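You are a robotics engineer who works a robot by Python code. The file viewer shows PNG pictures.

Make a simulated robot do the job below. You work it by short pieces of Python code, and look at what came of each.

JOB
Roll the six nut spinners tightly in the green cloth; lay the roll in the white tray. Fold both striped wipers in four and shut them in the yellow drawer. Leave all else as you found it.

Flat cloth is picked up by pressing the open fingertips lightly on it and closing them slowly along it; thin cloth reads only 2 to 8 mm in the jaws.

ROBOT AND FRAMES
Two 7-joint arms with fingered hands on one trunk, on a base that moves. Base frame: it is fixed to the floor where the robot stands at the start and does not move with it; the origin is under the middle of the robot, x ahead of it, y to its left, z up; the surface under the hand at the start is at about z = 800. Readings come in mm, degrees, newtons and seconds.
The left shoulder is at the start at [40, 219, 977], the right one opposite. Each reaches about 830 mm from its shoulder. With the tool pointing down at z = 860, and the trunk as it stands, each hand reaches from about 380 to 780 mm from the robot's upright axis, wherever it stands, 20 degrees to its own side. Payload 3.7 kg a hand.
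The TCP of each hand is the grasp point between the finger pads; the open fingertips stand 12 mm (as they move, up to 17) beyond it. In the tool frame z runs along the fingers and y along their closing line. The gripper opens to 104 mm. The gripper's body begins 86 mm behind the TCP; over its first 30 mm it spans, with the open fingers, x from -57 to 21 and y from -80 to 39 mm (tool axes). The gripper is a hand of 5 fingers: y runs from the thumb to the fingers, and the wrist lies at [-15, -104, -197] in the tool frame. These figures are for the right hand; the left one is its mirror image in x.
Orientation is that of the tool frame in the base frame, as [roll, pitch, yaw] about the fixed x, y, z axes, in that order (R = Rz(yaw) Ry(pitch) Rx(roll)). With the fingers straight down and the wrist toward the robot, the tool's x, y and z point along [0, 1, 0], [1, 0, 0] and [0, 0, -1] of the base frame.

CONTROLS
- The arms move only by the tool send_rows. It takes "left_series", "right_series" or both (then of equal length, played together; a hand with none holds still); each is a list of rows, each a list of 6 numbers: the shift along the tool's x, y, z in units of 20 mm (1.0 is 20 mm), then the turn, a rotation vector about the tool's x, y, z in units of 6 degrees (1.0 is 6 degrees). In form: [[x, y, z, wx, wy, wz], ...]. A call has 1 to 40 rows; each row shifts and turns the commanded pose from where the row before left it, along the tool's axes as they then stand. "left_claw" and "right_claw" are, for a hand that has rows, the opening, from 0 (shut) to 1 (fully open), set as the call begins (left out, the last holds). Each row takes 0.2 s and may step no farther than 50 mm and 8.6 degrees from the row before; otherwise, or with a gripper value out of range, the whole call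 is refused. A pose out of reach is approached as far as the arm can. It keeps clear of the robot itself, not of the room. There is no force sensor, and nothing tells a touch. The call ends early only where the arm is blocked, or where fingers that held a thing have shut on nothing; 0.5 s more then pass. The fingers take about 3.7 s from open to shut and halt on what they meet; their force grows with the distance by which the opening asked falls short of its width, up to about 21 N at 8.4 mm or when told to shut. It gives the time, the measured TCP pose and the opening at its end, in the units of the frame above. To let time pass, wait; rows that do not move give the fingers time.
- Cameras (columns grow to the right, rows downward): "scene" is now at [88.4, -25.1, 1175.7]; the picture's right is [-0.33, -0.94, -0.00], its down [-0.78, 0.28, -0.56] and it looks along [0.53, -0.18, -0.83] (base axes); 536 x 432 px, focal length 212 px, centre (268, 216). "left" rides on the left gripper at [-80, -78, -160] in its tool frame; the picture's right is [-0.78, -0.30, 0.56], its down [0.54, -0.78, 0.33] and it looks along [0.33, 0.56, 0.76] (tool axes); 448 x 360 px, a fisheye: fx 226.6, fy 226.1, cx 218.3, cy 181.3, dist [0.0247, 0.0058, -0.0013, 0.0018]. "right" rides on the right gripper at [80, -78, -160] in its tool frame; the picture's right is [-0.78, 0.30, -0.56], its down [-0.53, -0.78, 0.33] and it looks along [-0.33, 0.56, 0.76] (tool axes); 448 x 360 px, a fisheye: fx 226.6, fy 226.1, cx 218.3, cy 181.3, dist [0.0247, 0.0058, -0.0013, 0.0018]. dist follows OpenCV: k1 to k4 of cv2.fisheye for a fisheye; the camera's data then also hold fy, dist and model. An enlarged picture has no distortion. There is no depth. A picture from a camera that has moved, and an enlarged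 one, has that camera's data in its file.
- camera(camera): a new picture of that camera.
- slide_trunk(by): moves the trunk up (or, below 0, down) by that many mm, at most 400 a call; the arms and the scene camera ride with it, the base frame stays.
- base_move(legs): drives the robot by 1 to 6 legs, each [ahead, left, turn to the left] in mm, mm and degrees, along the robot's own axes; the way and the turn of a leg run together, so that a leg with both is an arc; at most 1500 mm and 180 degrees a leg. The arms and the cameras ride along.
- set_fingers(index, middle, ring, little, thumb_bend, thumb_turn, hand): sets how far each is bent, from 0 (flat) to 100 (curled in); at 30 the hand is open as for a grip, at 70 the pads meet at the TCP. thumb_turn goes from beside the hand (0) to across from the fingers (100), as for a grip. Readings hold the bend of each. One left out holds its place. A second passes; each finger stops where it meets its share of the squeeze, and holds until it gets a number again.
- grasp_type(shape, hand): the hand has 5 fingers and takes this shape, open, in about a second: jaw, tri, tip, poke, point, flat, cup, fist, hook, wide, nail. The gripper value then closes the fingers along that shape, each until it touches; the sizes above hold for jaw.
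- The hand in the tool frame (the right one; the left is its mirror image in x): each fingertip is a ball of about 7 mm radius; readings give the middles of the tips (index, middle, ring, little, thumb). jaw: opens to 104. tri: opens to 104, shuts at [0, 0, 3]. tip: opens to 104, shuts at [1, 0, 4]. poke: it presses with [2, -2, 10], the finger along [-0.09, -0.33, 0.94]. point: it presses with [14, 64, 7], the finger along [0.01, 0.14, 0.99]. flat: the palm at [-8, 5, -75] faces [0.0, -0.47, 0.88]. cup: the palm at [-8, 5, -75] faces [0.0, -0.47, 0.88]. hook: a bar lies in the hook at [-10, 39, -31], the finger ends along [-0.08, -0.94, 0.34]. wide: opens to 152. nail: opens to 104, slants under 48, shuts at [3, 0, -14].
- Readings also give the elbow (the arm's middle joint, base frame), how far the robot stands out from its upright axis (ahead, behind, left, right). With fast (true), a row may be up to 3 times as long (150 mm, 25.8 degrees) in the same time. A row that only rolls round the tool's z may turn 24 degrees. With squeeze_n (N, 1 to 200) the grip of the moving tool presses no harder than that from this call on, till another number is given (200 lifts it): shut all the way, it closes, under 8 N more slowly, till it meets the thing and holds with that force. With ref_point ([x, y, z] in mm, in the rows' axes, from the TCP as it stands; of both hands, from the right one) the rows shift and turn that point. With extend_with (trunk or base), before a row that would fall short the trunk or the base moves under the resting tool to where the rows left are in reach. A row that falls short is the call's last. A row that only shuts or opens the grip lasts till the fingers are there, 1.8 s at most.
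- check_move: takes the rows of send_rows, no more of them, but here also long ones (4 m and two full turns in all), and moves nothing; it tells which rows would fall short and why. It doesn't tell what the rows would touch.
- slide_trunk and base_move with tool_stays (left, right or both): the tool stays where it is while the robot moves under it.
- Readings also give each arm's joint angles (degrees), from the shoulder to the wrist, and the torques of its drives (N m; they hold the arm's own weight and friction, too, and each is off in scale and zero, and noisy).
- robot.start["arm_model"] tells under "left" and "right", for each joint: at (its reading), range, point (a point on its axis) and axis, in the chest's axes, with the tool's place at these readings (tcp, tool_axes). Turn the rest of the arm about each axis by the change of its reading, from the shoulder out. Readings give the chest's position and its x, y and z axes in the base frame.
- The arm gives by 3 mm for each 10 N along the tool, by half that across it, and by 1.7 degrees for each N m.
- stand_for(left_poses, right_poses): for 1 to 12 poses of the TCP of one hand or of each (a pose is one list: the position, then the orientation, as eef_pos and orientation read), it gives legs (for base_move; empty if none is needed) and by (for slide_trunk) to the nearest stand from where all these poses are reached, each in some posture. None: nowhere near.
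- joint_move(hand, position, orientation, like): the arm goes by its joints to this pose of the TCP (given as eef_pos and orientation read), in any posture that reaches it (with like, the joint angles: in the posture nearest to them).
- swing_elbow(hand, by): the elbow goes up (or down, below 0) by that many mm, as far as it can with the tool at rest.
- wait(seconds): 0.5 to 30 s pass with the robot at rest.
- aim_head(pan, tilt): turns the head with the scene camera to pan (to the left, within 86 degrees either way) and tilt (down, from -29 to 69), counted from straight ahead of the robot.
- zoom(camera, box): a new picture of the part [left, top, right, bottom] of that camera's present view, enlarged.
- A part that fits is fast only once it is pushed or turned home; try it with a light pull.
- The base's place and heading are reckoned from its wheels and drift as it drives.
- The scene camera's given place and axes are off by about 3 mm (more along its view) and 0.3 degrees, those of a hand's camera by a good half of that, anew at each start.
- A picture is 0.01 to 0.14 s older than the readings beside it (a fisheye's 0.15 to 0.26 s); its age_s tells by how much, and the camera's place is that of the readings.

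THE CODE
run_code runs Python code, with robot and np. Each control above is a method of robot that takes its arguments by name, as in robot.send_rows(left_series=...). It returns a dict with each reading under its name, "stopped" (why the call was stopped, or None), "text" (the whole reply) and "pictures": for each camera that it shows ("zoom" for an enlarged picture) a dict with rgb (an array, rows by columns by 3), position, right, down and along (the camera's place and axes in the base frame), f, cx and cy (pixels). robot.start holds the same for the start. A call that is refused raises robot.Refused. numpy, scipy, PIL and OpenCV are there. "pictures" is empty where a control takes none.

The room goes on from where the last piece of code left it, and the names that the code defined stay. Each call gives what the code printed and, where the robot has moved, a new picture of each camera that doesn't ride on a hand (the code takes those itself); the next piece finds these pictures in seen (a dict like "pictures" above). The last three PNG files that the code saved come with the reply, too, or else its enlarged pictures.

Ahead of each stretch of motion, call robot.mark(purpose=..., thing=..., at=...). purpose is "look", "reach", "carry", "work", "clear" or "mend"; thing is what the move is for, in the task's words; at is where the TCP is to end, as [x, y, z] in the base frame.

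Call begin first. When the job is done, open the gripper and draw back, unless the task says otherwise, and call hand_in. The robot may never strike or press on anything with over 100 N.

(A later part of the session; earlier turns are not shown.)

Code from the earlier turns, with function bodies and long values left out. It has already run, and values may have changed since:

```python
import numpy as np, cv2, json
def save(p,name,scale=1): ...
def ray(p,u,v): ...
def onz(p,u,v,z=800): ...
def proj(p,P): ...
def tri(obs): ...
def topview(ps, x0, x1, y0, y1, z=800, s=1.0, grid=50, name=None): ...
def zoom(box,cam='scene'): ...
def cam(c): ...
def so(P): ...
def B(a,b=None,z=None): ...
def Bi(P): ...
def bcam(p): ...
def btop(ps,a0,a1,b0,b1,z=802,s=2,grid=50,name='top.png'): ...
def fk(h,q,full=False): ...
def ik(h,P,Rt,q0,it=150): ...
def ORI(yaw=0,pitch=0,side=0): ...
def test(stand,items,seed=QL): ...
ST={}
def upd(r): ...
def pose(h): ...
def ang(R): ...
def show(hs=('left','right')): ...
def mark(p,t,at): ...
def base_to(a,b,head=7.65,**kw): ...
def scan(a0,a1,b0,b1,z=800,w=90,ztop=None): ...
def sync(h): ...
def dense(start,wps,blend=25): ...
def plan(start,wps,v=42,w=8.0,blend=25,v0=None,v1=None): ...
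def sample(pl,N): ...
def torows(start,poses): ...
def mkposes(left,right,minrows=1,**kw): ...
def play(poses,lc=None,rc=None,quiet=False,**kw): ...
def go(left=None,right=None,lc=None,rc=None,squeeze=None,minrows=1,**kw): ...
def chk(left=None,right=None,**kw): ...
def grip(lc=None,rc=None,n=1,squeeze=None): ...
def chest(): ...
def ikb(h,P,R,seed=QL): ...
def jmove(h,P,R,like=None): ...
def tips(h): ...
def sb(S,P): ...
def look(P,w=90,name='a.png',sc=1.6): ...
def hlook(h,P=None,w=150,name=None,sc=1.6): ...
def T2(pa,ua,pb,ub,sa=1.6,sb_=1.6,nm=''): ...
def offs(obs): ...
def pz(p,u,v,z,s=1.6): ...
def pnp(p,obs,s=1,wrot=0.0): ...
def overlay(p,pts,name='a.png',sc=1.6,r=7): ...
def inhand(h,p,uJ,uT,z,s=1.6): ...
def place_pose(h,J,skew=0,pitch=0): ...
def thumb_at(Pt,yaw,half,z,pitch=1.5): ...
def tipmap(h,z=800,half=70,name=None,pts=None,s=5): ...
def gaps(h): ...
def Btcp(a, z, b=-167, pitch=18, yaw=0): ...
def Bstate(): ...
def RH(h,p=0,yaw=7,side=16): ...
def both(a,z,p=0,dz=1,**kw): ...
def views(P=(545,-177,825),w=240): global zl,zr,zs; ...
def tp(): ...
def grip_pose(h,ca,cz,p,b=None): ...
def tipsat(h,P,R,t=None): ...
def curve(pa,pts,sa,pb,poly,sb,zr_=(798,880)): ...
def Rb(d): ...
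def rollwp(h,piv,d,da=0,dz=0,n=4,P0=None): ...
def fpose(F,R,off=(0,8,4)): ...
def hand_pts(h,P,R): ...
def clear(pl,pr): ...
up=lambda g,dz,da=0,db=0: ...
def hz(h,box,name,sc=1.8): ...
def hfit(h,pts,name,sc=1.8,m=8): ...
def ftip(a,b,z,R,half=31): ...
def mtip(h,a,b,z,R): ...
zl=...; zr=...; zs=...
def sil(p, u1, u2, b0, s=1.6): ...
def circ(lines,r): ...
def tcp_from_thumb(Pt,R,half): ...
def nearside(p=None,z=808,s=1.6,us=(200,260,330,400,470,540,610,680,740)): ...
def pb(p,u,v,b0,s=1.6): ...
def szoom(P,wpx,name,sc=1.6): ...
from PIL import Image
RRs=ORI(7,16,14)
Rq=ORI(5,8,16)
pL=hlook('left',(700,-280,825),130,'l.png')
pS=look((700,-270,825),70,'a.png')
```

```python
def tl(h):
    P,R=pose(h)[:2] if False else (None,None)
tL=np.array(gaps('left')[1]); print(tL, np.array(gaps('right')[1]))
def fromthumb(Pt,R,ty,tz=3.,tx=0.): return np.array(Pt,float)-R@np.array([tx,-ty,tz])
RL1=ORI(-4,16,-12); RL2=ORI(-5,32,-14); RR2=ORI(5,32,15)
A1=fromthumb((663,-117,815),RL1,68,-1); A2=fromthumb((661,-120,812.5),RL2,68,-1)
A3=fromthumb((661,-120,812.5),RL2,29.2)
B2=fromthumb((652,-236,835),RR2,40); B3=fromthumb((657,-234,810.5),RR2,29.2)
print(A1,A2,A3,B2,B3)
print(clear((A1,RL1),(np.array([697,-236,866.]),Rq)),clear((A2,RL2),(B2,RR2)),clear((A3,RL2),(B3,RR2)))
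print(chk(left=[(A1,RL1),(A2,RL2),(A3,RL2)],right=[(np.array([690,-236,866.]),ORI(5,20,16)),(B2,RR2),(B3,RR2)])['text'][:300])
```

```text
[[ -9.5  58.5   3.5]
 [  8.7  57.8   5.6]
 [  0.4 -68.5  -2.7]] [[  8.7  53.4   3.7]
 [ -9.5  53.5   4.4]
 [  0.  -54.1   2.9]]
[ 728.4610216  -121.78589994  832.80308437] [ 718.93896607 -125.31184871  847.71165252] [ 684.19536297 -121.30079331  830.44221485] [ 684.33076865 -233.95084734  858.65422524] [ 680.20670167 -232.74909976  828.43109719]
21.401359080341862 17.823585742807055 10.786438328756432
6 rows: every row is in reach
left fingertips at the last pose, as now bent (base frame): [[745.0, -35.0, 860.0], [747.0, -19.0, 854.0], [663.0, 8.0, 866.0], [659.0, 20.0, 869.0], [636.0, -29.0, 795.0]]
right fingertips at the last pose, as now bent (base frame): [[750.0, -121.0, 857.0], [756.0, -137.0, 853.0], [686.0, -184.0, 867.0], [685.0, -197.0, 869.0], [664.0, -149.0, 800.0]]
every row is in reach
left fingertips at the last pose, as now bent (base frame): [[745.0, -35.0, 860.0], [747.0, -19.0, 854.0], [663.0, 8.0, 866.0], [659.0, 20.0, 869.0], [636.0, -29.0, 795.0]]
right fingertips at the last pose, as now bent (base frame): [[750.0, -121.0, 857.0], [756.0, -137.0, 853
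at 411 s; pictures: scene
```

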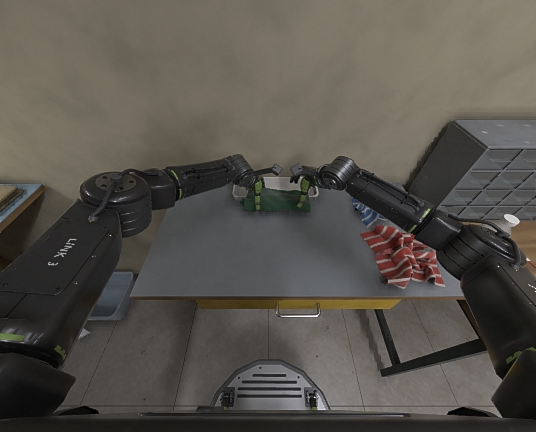

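```python
A1=fromthumb((664,-116,816),RL1,68.5,-2.7); A2=fromthumb((662,-119,813),RL2,68.5,-2.7)
A2b=fromthumb((661,-120,812.5),RL2,52,3)
mark('reach','green cloth roll',A3)
r=go(left=[(A1,RL1),(A2,RL2)],right=[((690,-236,866),ORI(5,20,16)),(B2+[0,0,6],RR2)],rc=60,minrows=7)
print(tips('left')[[0,1,4]].round(1).tolist(),tips('right')[[0,1,4]].round(1).tolist())
r=go(left=[(A2b,RL2)],right=[(fromthumb((654,-234,811),RR2,38.7),RR2)],lc=86,squeeze=6,minrows=8)
print(tips('left')[[0,1,4]].round(1).tolist(),tips('right')[[0,1,4]].round(1).tolist(),ST['left_bend'])
views((700,-180,820),260); print(nearside())
```

```text
left 7 rows -> [ 722.2 -124.1  845.8] [ -4.9  32.1 -13.7] err [ 1.   0.7 -1.3] 0.3 open 113.5
right 7 rows -> [ 686.3 -234.3  866.7] [ 5.2 31.7 14.7] err [ 2.  -0.4  2. ] 0.3 open 60.1
[[771.3, -138.5, 876.0], [776.2, -120.9, 871.7], [663.2, -118.0, 811.5]] [[717.3, -222.0, 885.3], [721.8, -239.8, 881.1], [656.1, -237.1, 843.5]]
left 8 rows -> [ 705.3 -121.5  841.6] [ -4.9  32.2 -13.9] err [ 1.8  1.5 -0.9] 0.3 open 85.4
right 8 rows -> [ 687.2 -232.   836.3] [ 5.2 31.7 14.7] err [ 2.  -0.   2.3] 0.3 open 60.1
[[747.0, -135.2, 865.9], [751.2, -117.3, 863.2], [663.1, -118.4, 811.6]] [[718.2, -219.7, 854.9], [722.7, -237.5, 850.7], [657.0, -234.8, 813.1]] [37.0, 37.0, 95.0, 96.0, 38.0, 98.0]
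[[712.0, -72.0], [666.0, -100.0], [688.0, -128.0], [696.0, -158.0], [667.0, -186.0], [666.0, -215.0], [696.0, -276.0]]
at 416 s; pictures: scene, l.png, r.png, a.png
```

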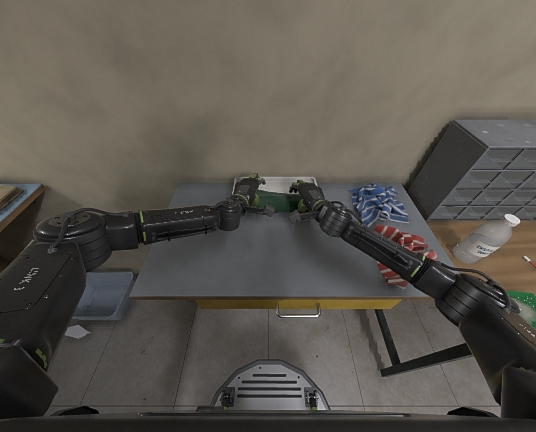

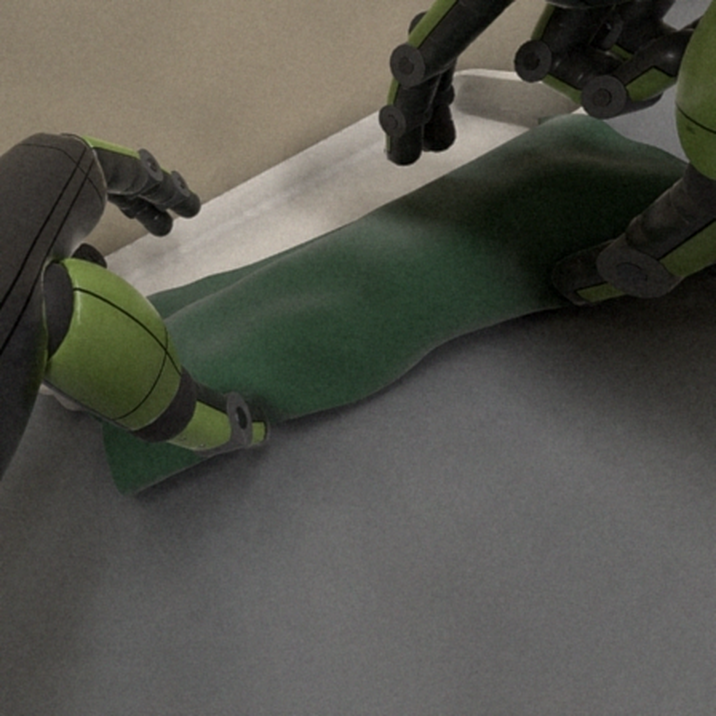

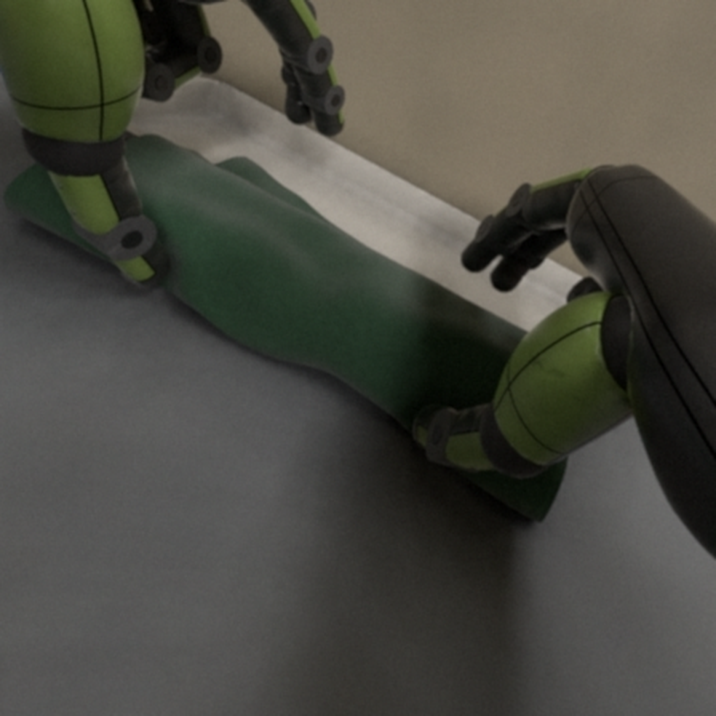

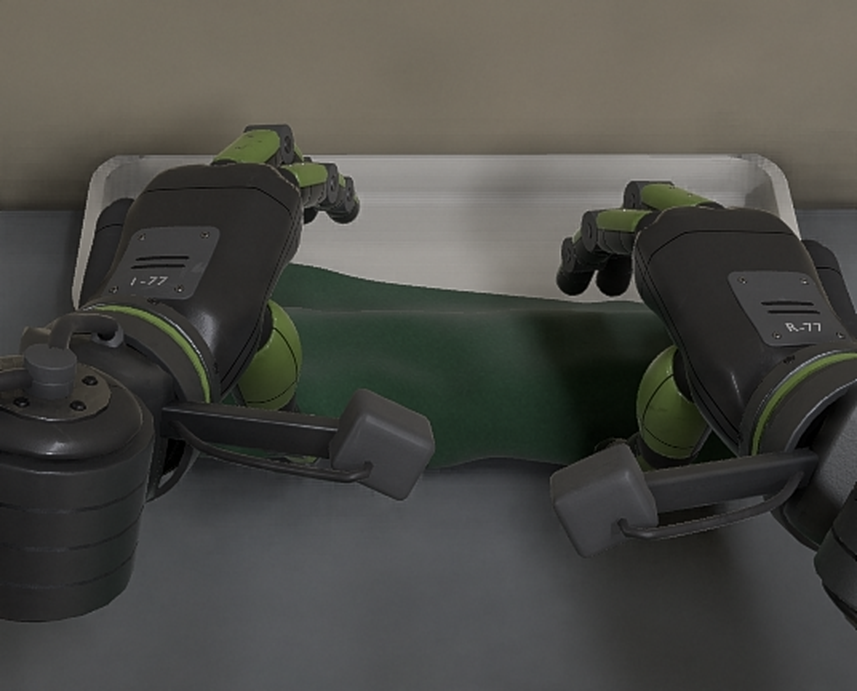

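```python
A3=fromthumb((662,-120,812.5),RL2,28.2); B3=fromthumb((660,-234,809.5),RR2,28.2)
r=go(left=[(A3,RL2)],right=[(B3,RR2)],lc=39,rc=39,squeeze=8,minrows=8)
def T3(): print('L',tips('left')[[0,1,4]].round(1).tolist(),ST['left_opening'],'\nR',tips('right')[[0,1,4]].round(1).tolist(),ST['right_opening'])
T3()
views((700,-180,825),200); print(nearside())
```

```text
left 8 rows -> [ 686.1 -120.3  828.3] [ -4.9  32.2 -13.9] err [ 1.7  0.9 -1.6] 0.3 open 39.0
right 8 rows -> [ 684.2 -232.8  829. ] [ 5.2 31.7 14.7] err [1.8 0.1 2.1] 0.3 open 39.4
L [[708.8, -131.7, 841.2], [711.7, -114.4, 836.3], [663.8, -118.3, 811.5]] 39.0 
R [[707.6, -220.7, 842.5], [710.0, -238.6, 838.9], [662.6, -234.3, 811.4]] 39.4
[[662.0, -75.0], [677.0, -99.0], [684.0, -128.0], [664.0, -157.0], [668.0, -186.0], [670.0, -215.0]]
at 419 s; pictures: scene, l.png, r.png, a.png
```

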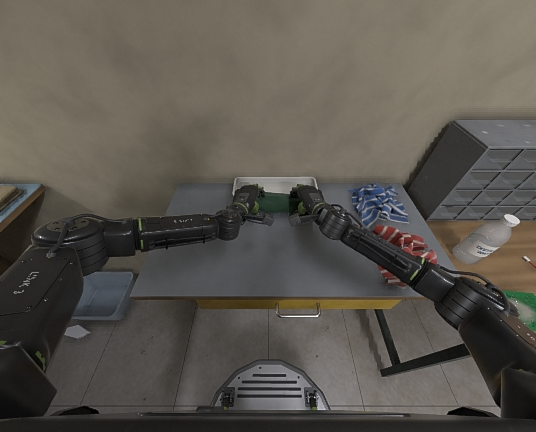

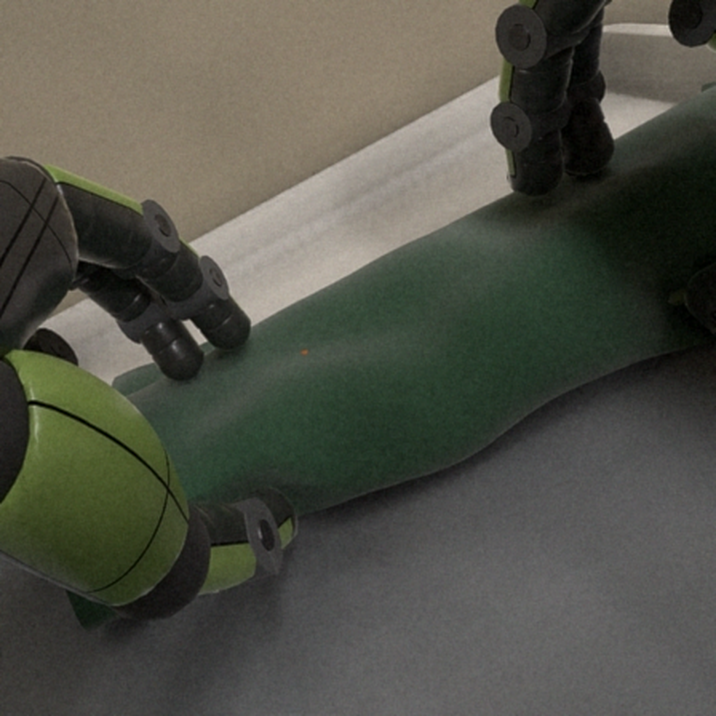

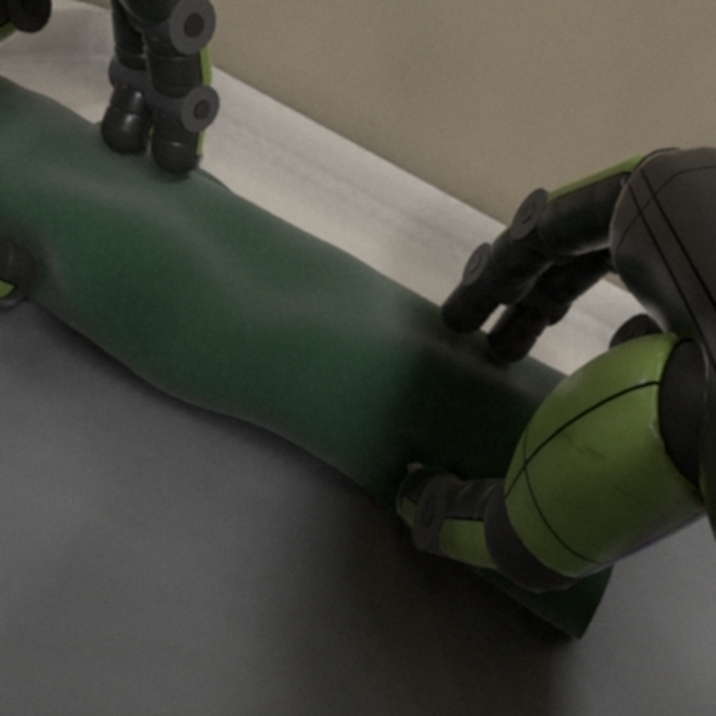

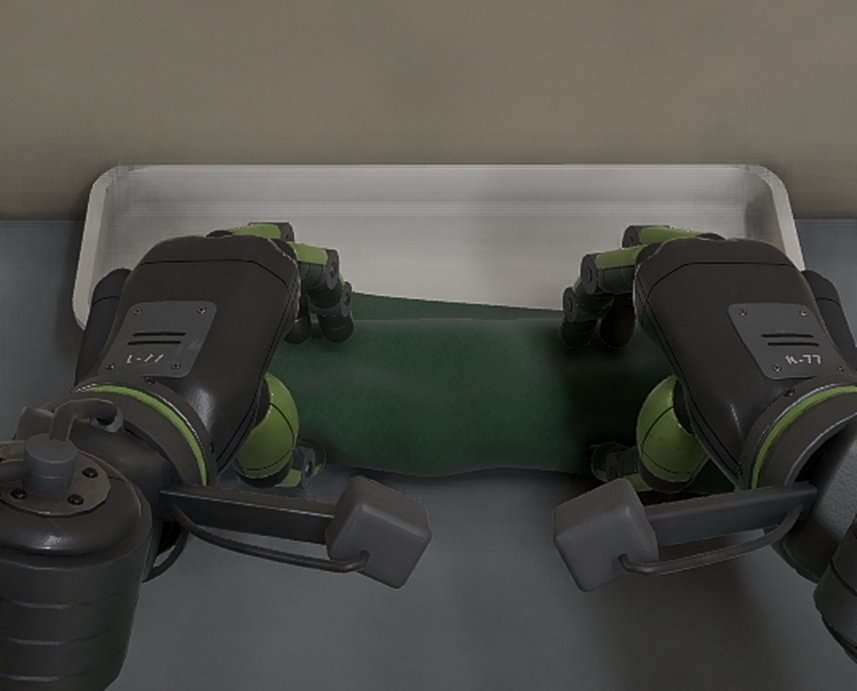

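```python
print([pz(zl,305,352,z).round(0) for z in (828,834,840)])
RL3=ORI(-5,23,-14); RR3=ORI(5,23,15)
A4=fromthumb((661,-120,813),RL3,28.2); B4=fromthumb((661,-234,809.5),RR3,28.2)
print(clear((A4,RL3),(B4,RR3)))
mark('reach','green cloth roll',A4)
r=go(left=[(A4,RL3)],right=[(B4,RR3)],minrows=3)
T3()
r=grip(lc=26,rc=26,n=5,squeeze=5)
T3()
views((700,-180,825),200)
```

```text
[array([ 698., -149.,  828.]), array([ 688., -149.,  834.]), array([ 678., -149.,  840.])]
7.173773948384451
left 3 rows -> [ 687.  -120.3  825.8] [ -4.8  23.  -14.1] err [ 1.2  1.1 -0.9] 0.2 open 39.0
right 3 rows -> [ 687.2 -232.9  825.7] [ 5.1 22.8 14.9] err [ 1.4 -0.2  2.5] 0.2 open 39.0
L [[711.4, -131.8, 834.7], [714.4, -115.9, 831.2], [662.3, -118.2, 812.8]] 39.0 
R [[712.4, -220.7, 835.3], [714.2, -238.6, 831.5], [663.5, -234.3, 812.9]] 39.0
left 5 rows -> [ 686.5 -120.4  827.1] [ -4.8  23.2 -14.2] err [0.7 1.1 0.4] 0.3 open 27.7
right 5 rows -> [ 686.8 -232.7  826.8] [ 5.  22.9 14.9] err [ 1.  -0.1  3.6] 0.1 open 27.3
L [[703.6, -131.3, 833.1], [709.7, -115.4, 830.7], [669.2, -120.7, 816.6]] 27.7 
R [[703.5, -222.5, 833.1], [707.6, -238.5, 829.6], [670.4, -232.7, 818.5]] 27.3
at 422 s; pictures: scene, l.png, r.png, a.png
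```

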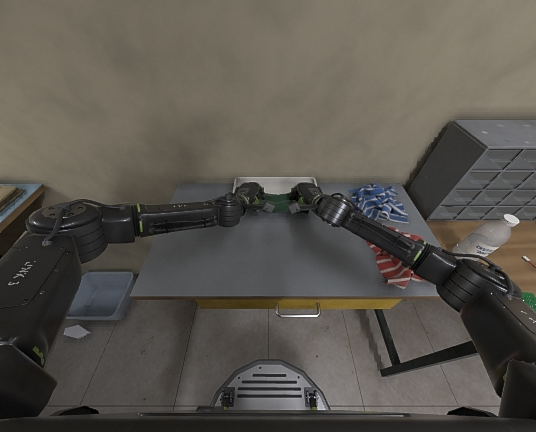

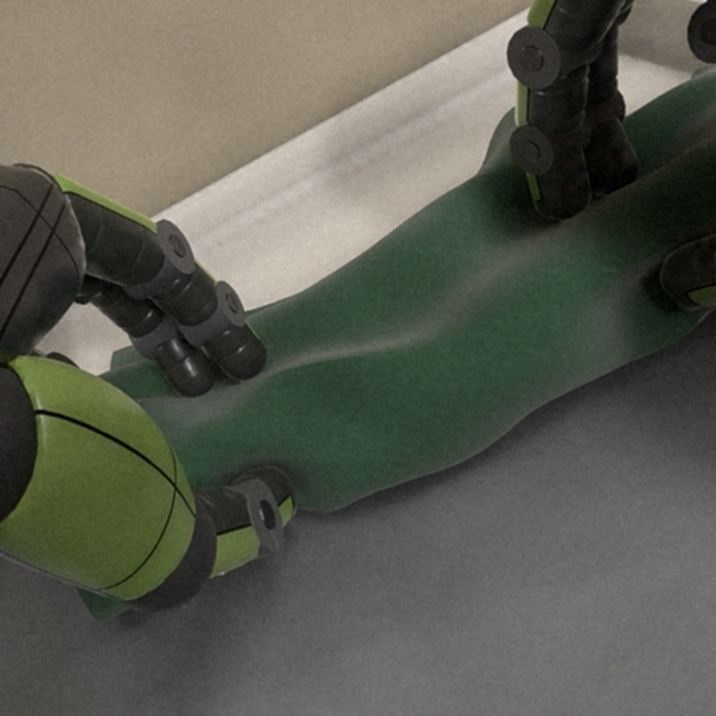

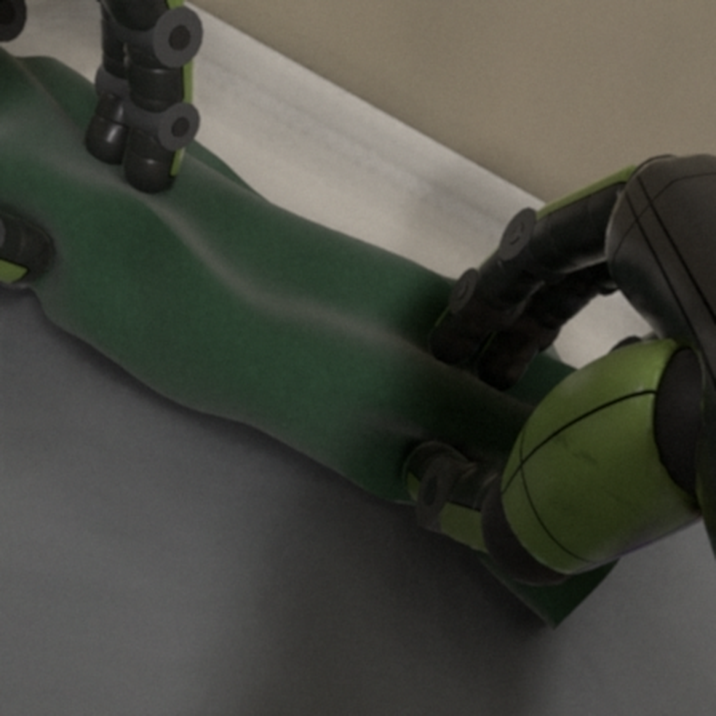

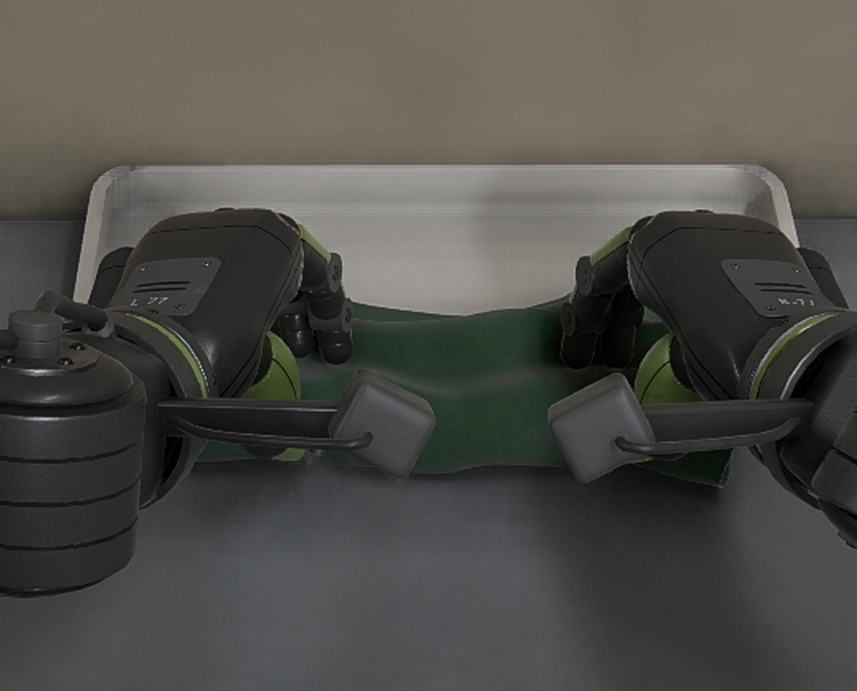

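```python
mark('work','green cloth roll (slide clear of the tray wall)',A4+[-28,0,0])
r=go(left=[(A4+[-28,0,0],RL3)],right=[(B4+[-28,0,0],RR3)],lc=22,rc=22,squeeze=5,minrows=8)
T3()
views((685,-180,825),220)
```

```text
left 8 rows -> [ 661.1 -120.1  828.4] [ -4.7  23.4 -14.2] err [3.3 1.4 1.7] 0.5 open 23.0
right 8 rows -> [ 660.2 -233.   825.8] [ 5.  23.  14.9] err [ 2.4 -0.3  2.6] 0.1 open 22.6
L [[677.9, -131.4, 833.9], [684.9, -115.3, 830.9], [646.2, -119.5, 818.7]] 23.0 
R [[676.5, -221.8, 830.8], [679.3, -239.9, 828.6], [644.8, -233.9, 815.4]] 22.6
at 424 s; pictures: scene, l.png, r.png, a.png
```

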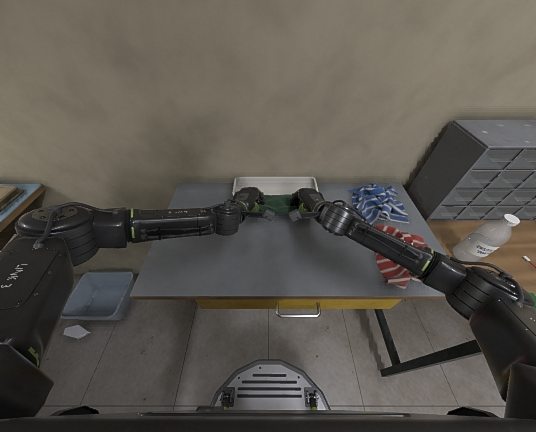

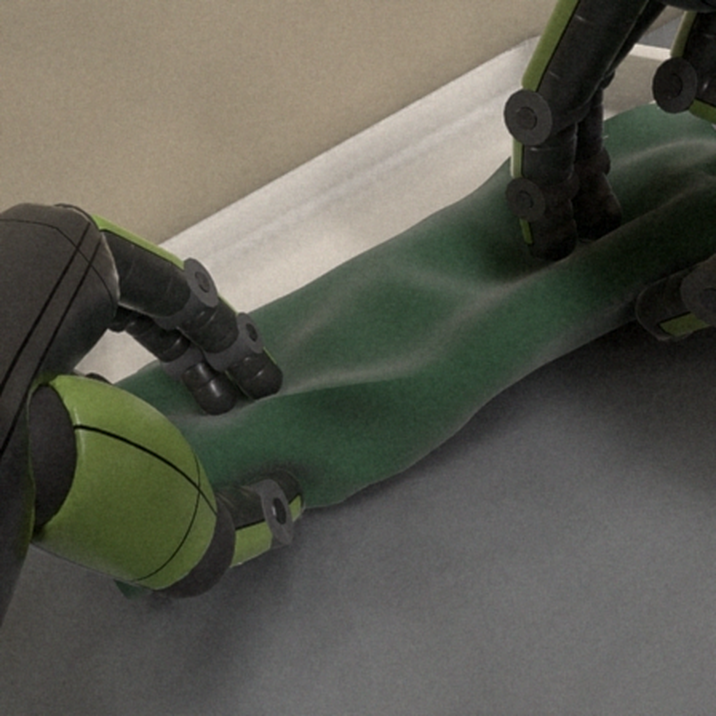

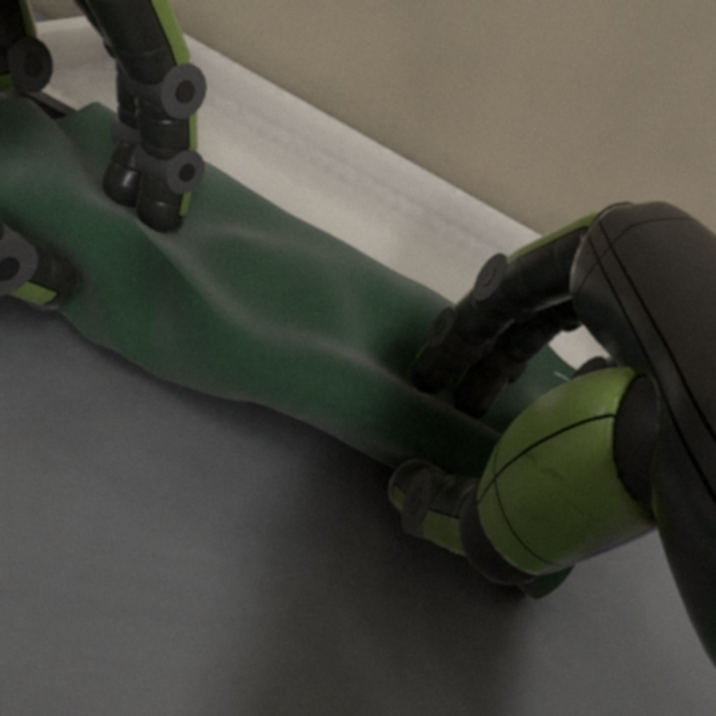

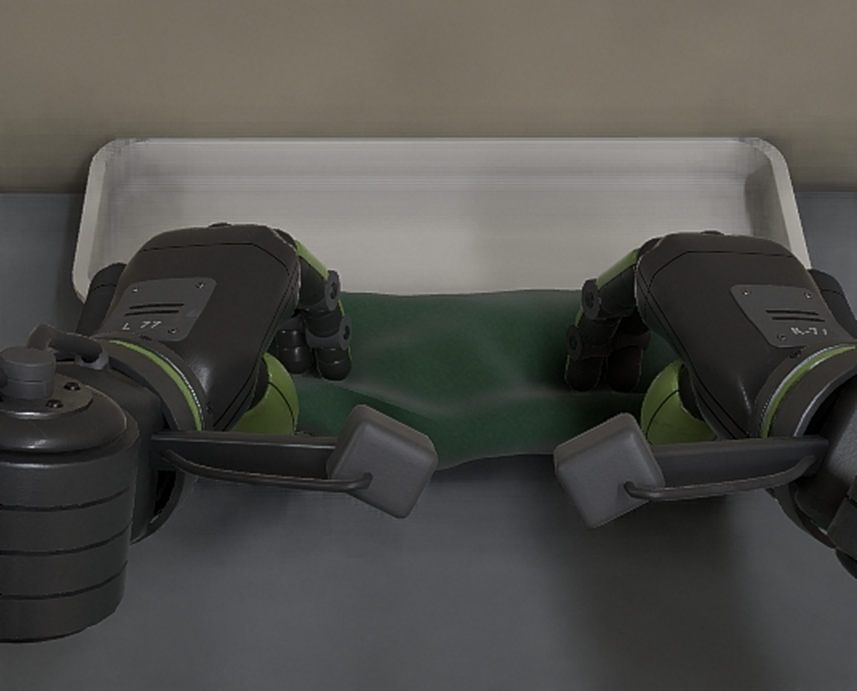

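```python
print([pz(zs,*u,808).round(0) for u in [(440,469),(500,456),(550,456)]])
print('tail edge',[pz(zs,*u,838).round(0) for u in [(350,292),(420,296),(500,291),(570,289)]])
for b0,ul,ur in [(-150,((345,500),(420,462)),((120,355),(175,385))),(-200,((500,392),(570,352)),((270,405),(340,438)))]:
    for l in [sil(zl,*ul,b0),sil(zr,*ur,b0)]: print(b0,l[0].round(1),l[1].round(2))
pL=hlook('left',(690,-285,825),150,'l.png'); pR=hlook('right',(690,-80,825),150,'r.png')
pS=look((690,-180,825),200,'a.png')
```

```text
[array([ 649., -173.,  808.]), array([ 656., -198.,  808.]), array([ 656., -218.,  808.])]
tail edge [array([ 722., -136.,  838.]), array([ 720., -166.,  838.]), array([ 723., -199.,  838.]), array([ 724., -229.,  838.])]
-150 [648.2 800. ] [-0.64  0.77]
-150 [652.6 800. ] [-0.65  0.76]
-200 [658.1 800. ] [-0.66  0.75]
-200 [664.5 800. ] [-0.68  0.73]
at 424 s; pictures: l.png, r.png, a.png
```

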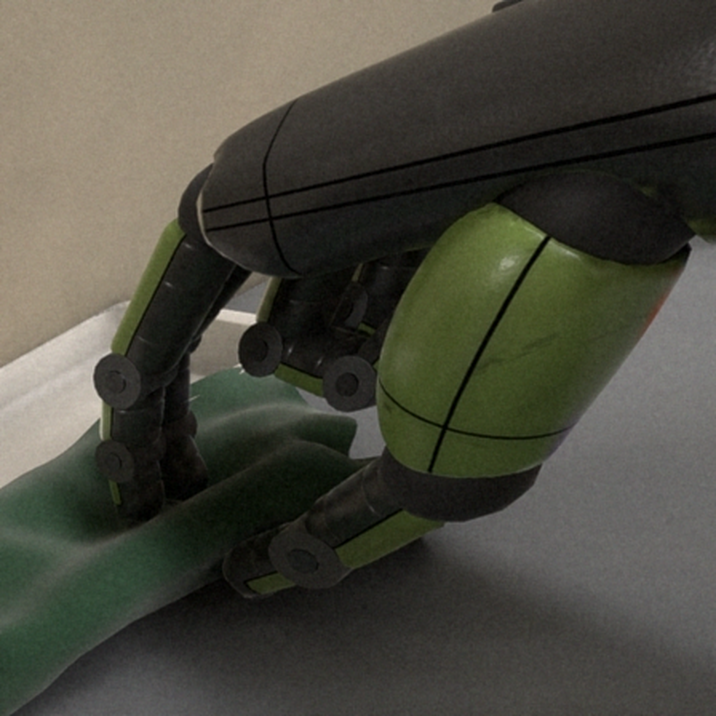

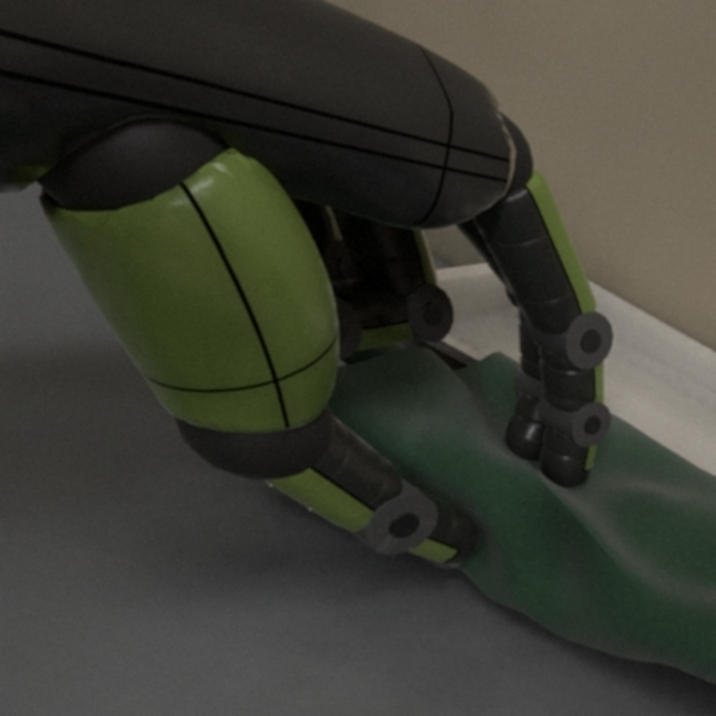

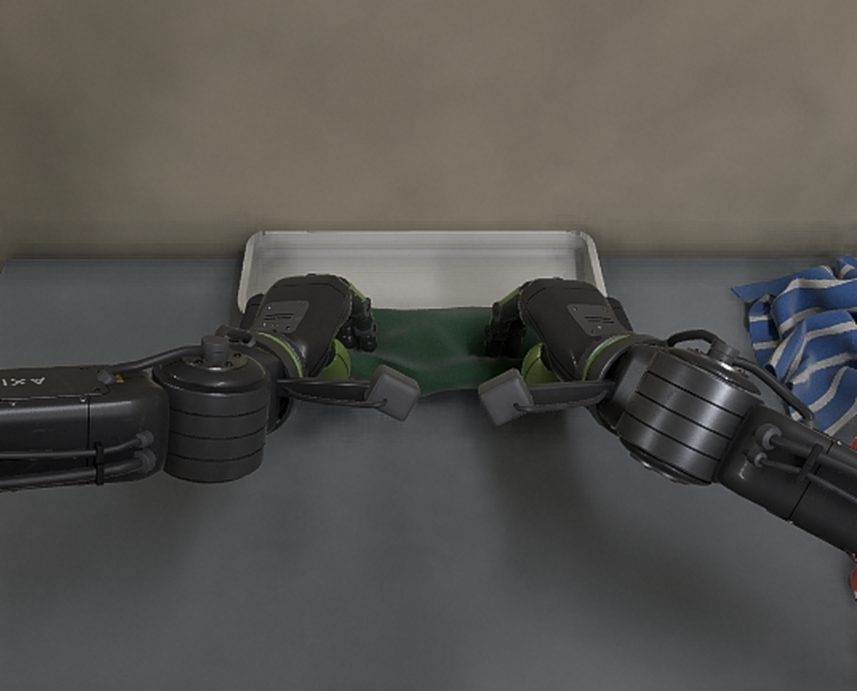

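```python
def bright(p,name,g=2.0,sc=1.6):
    a=p['rgb'].astype(float); a=255*(np.clip(a*g/255,0,1))**0.8
    im=Image.fromarray(a.astype(np.uint8)); im.resize((int(im.width*sc),int(im.height*sc)),Image.BICUBIC).save(name)
pL=hlook('left',(695,-280,825),80,'l.png'); bright(pL,'l.png',1.8)
pR=hlook('right',(695,-85,825),80,'r.png'); bright(pR,'r.png',1.8)
pR2=hlook('right',(695,-180,825),130,'a.png'); bright(pR2,'a.png',1.8)
```

```text
at 424 s; pictures: l.png, r.png, a.png
```

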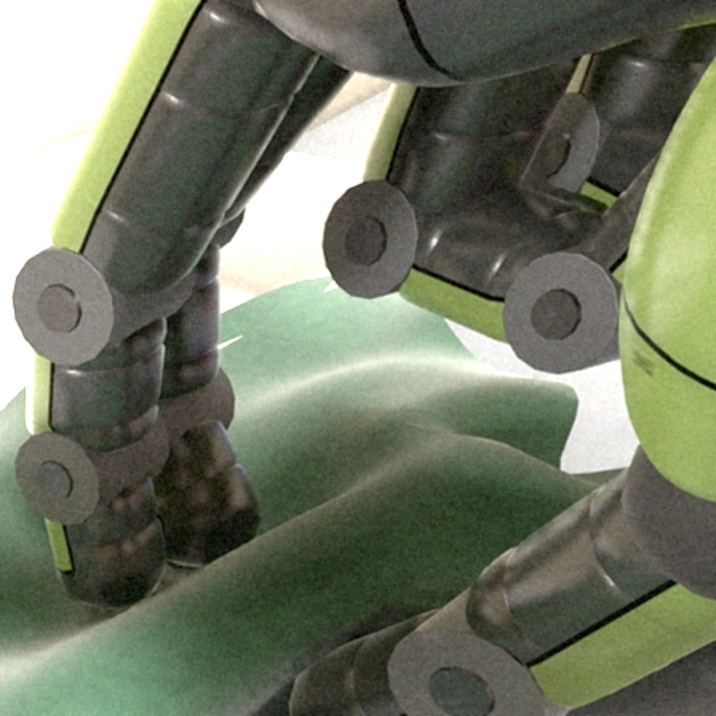

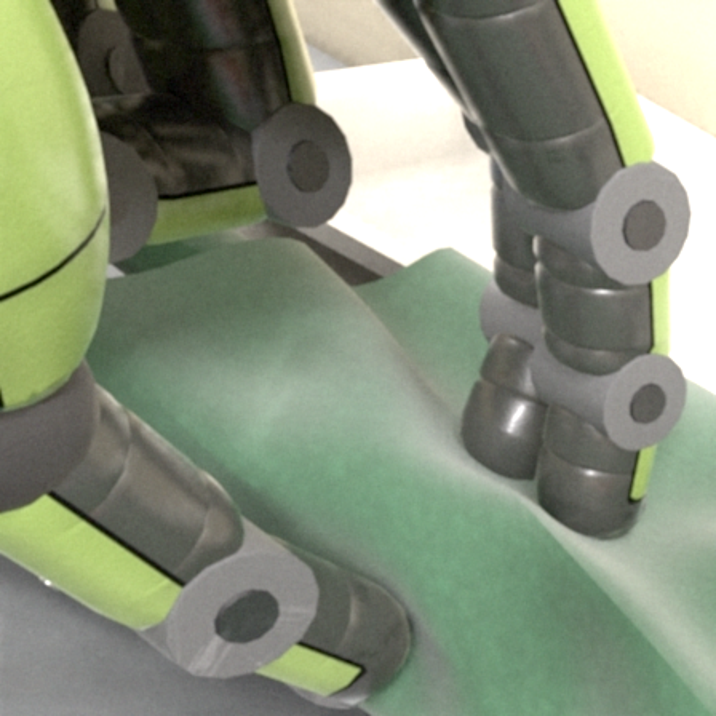

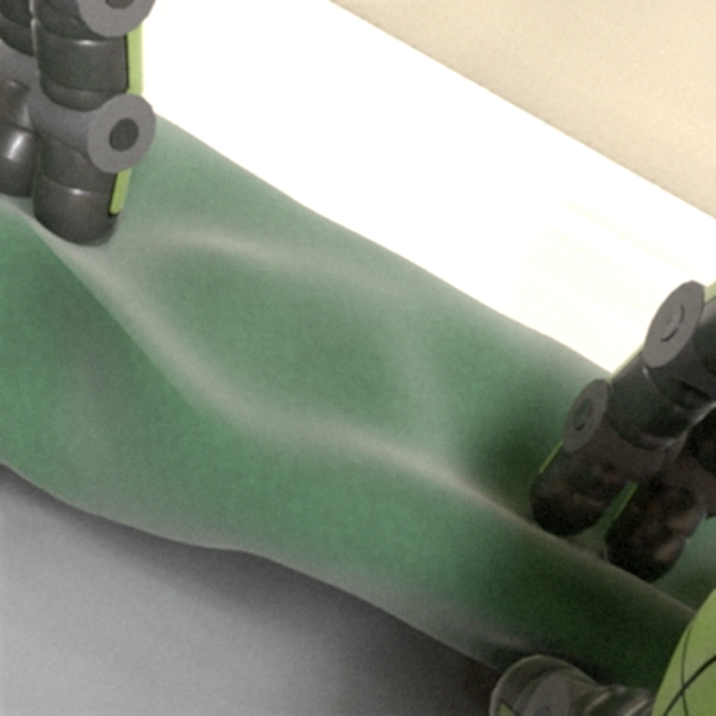

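```python
for u in [(330,280),(440,315),(480,365),(575,392),(560,470),(450,432),(600,475)]:
    print(u,[pb(pL,*u,b).tolist() for b in (-275,-285,-295)])
print('ridge2',[pb(pL,*u,b).tolist() for u,b in [((240,400),-250),((350,365),-270)]])
for u in [(450,249),(400,272),(352,288),(290,238),(200,250),(110,280)]:
    print(u,[pb(pR,*u,b).tolist() for b in (-72,-80)])
```

```text
(330, 280) [[682.2, -275.0, 851.0], [694.9, -285.0, 842.7], [707.6, -295.0, 834.4]]
(440, 315) [[663.7, -275.0, 850.0], [675.0, -285.0, 841.6], [686.3, -295.0, 833.3]]
(480, 365) [[657.8, -275.0, 844.2], [668.7, -285.0, 835.4], [679.5, -295.0, 826.6]]
(575, 392) [[644.7, -275.0, 844.3], [654.5, -285.0, 835.5], [664.3, -295.0, 826.7]]
(560, 470) [[646.5, -275.0, 832.3], [656.4, -285.0, 822.6], [666.4, -295.0, 812.9]]
(450, 432) [[662.8, -275.0, 832.3], [674.0, -285.0, 822.6], [685.3, -295.0, 812.8]]
(600, 475) [[641.2, -275.0, 833.6], [650.7, -285.0, 824.0], [660.3, -295.0, 814.4]]
ridge2 [[668.2, -250.0, 850.1], [673.5, -270.0, 842.6]]
(450, 249) [[717.8, -72.0, 837.0], [706.1, -80.0, 844.0]]
(400, 272) [[706.8, -72.0, 835.6], [695.7, -80.0, 842.7]]
(352, 288) [[696.8, -72.0, 835.3], [686.4, -80.0, 842.4]]
(290, 238) [[684.2, -72.0, 846.3], [674.5, -80.0, 852.8]]
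(200, 250) [[669.5, -72.0, 847.9], [660.6, -80.0, 854.2]]
(110, 280) [[656.6, -72.0, 846.8], [648.5, -80.0, 853.2]]
at 424 s; pictures: none, as the robot has not moved
```

```python
mark('work','green cloth roll (slide clear of the tray wall)',B4+[-28,0,-3])
B5=B4+[-27,0,-3]
r=go(right=[(B5,RR3)],rc=10,squeeze=5,minrows=6)
T3(); print(gaps('right'))
views((675,-200,822),170); bright(zl,'l.png',1.5); bright(zr,'r.png',1.5)
```

```text
right 6 rows -> [ 660.9 -232.7  825.7] [ 4.9 23.2 15. ] err [ 2.1 -0.   5.5] 0.2 open 22.2
L [[676.7, -130.8, 832.7], [681.4, -114.4, 830.2], [645.4, -119.4, 818.2]] 22.6 
R [[676.2, -222.3, 831.2], [679.2, -239.1, 827.4], [645.6, -233.5, 815.2]] 22.2
(array([36.3, 36.1]), [[8.4, 17.0, 3.6], [-9.1, 16.9, 3.1], [-0.5, -18.2, 3.6]])
at 426 s; pictures: scene, a.png, l.png, r.png
```

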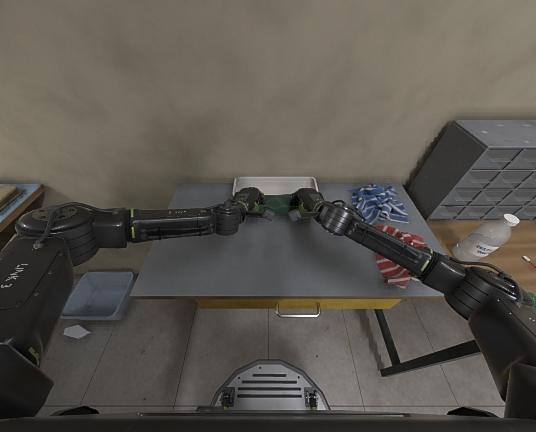

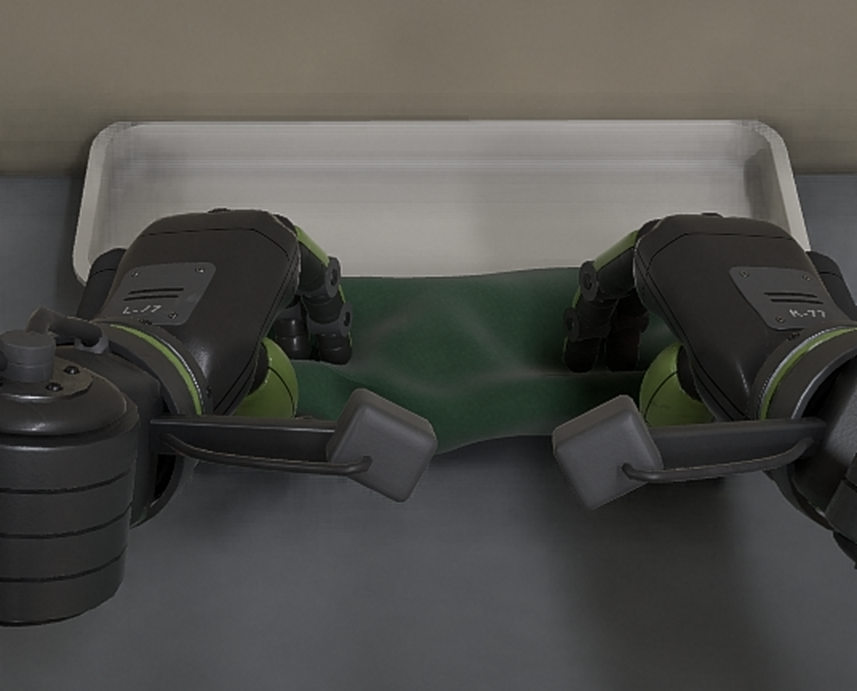

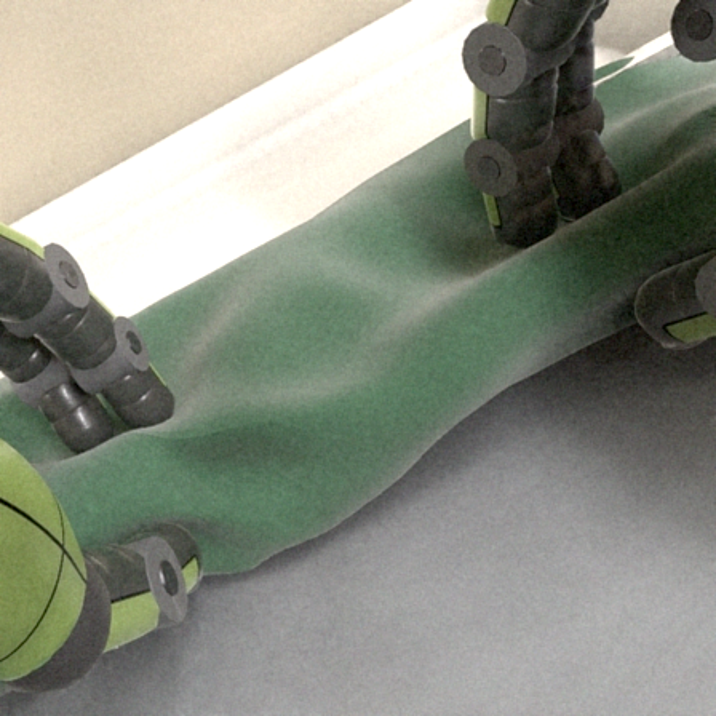

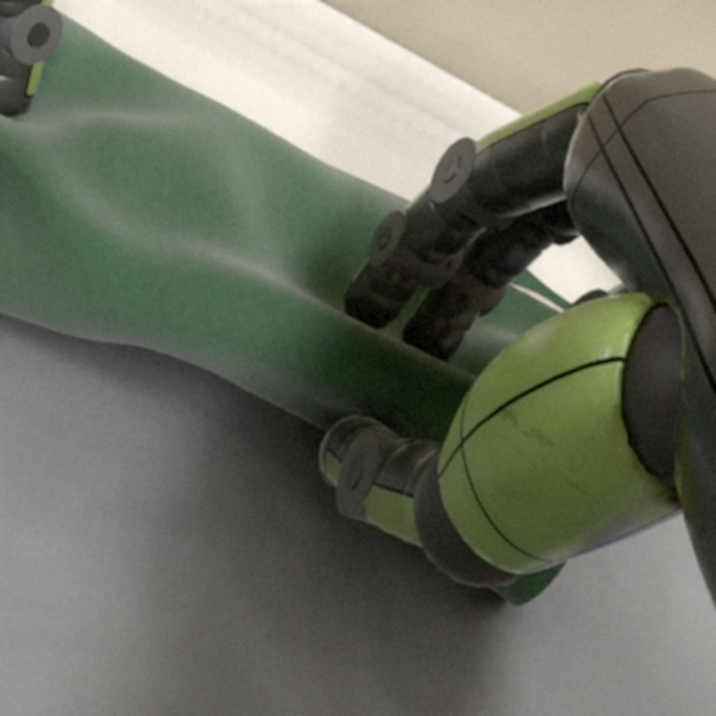

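```python
A6=A4+[-46,0,0]; B6=B4+[-51,0,-1.5]
mark('work','green cloth roll (slide clear of the tray wall)',A6)
r=go(left=[(A6,RL3)],right=[(B6,RR3)],minrows=7)
T3()
views((665,-180,822),220); bright(zl,'l.png',1.5); bright(zr,'r.png',1.5)
```

```text
left 7 rows -> [ 642.1 -121.1  827.2] [ -4.7  23.1 -14.3] err [2.3 0.4 0.5] 0.3 open 23.0
right 7 rows -> [ 637.1 -232.6  824.3] [ 4.9 23.  14.9] err [2.3 0.  2.6] 0.1 open 21.8
L [[659.3, -132.4, 833.1], [663.6, -115.9, 830.2], [627.2, -120.5, 817.6]] 23.0 
R [[652.4, -222.2, 829.7], [655.4, -239.0, 826.0], [623.4, -233.1, 815.9]] 21.8
at 428 s; pictures: scene, a.png, l.png, r.png
```

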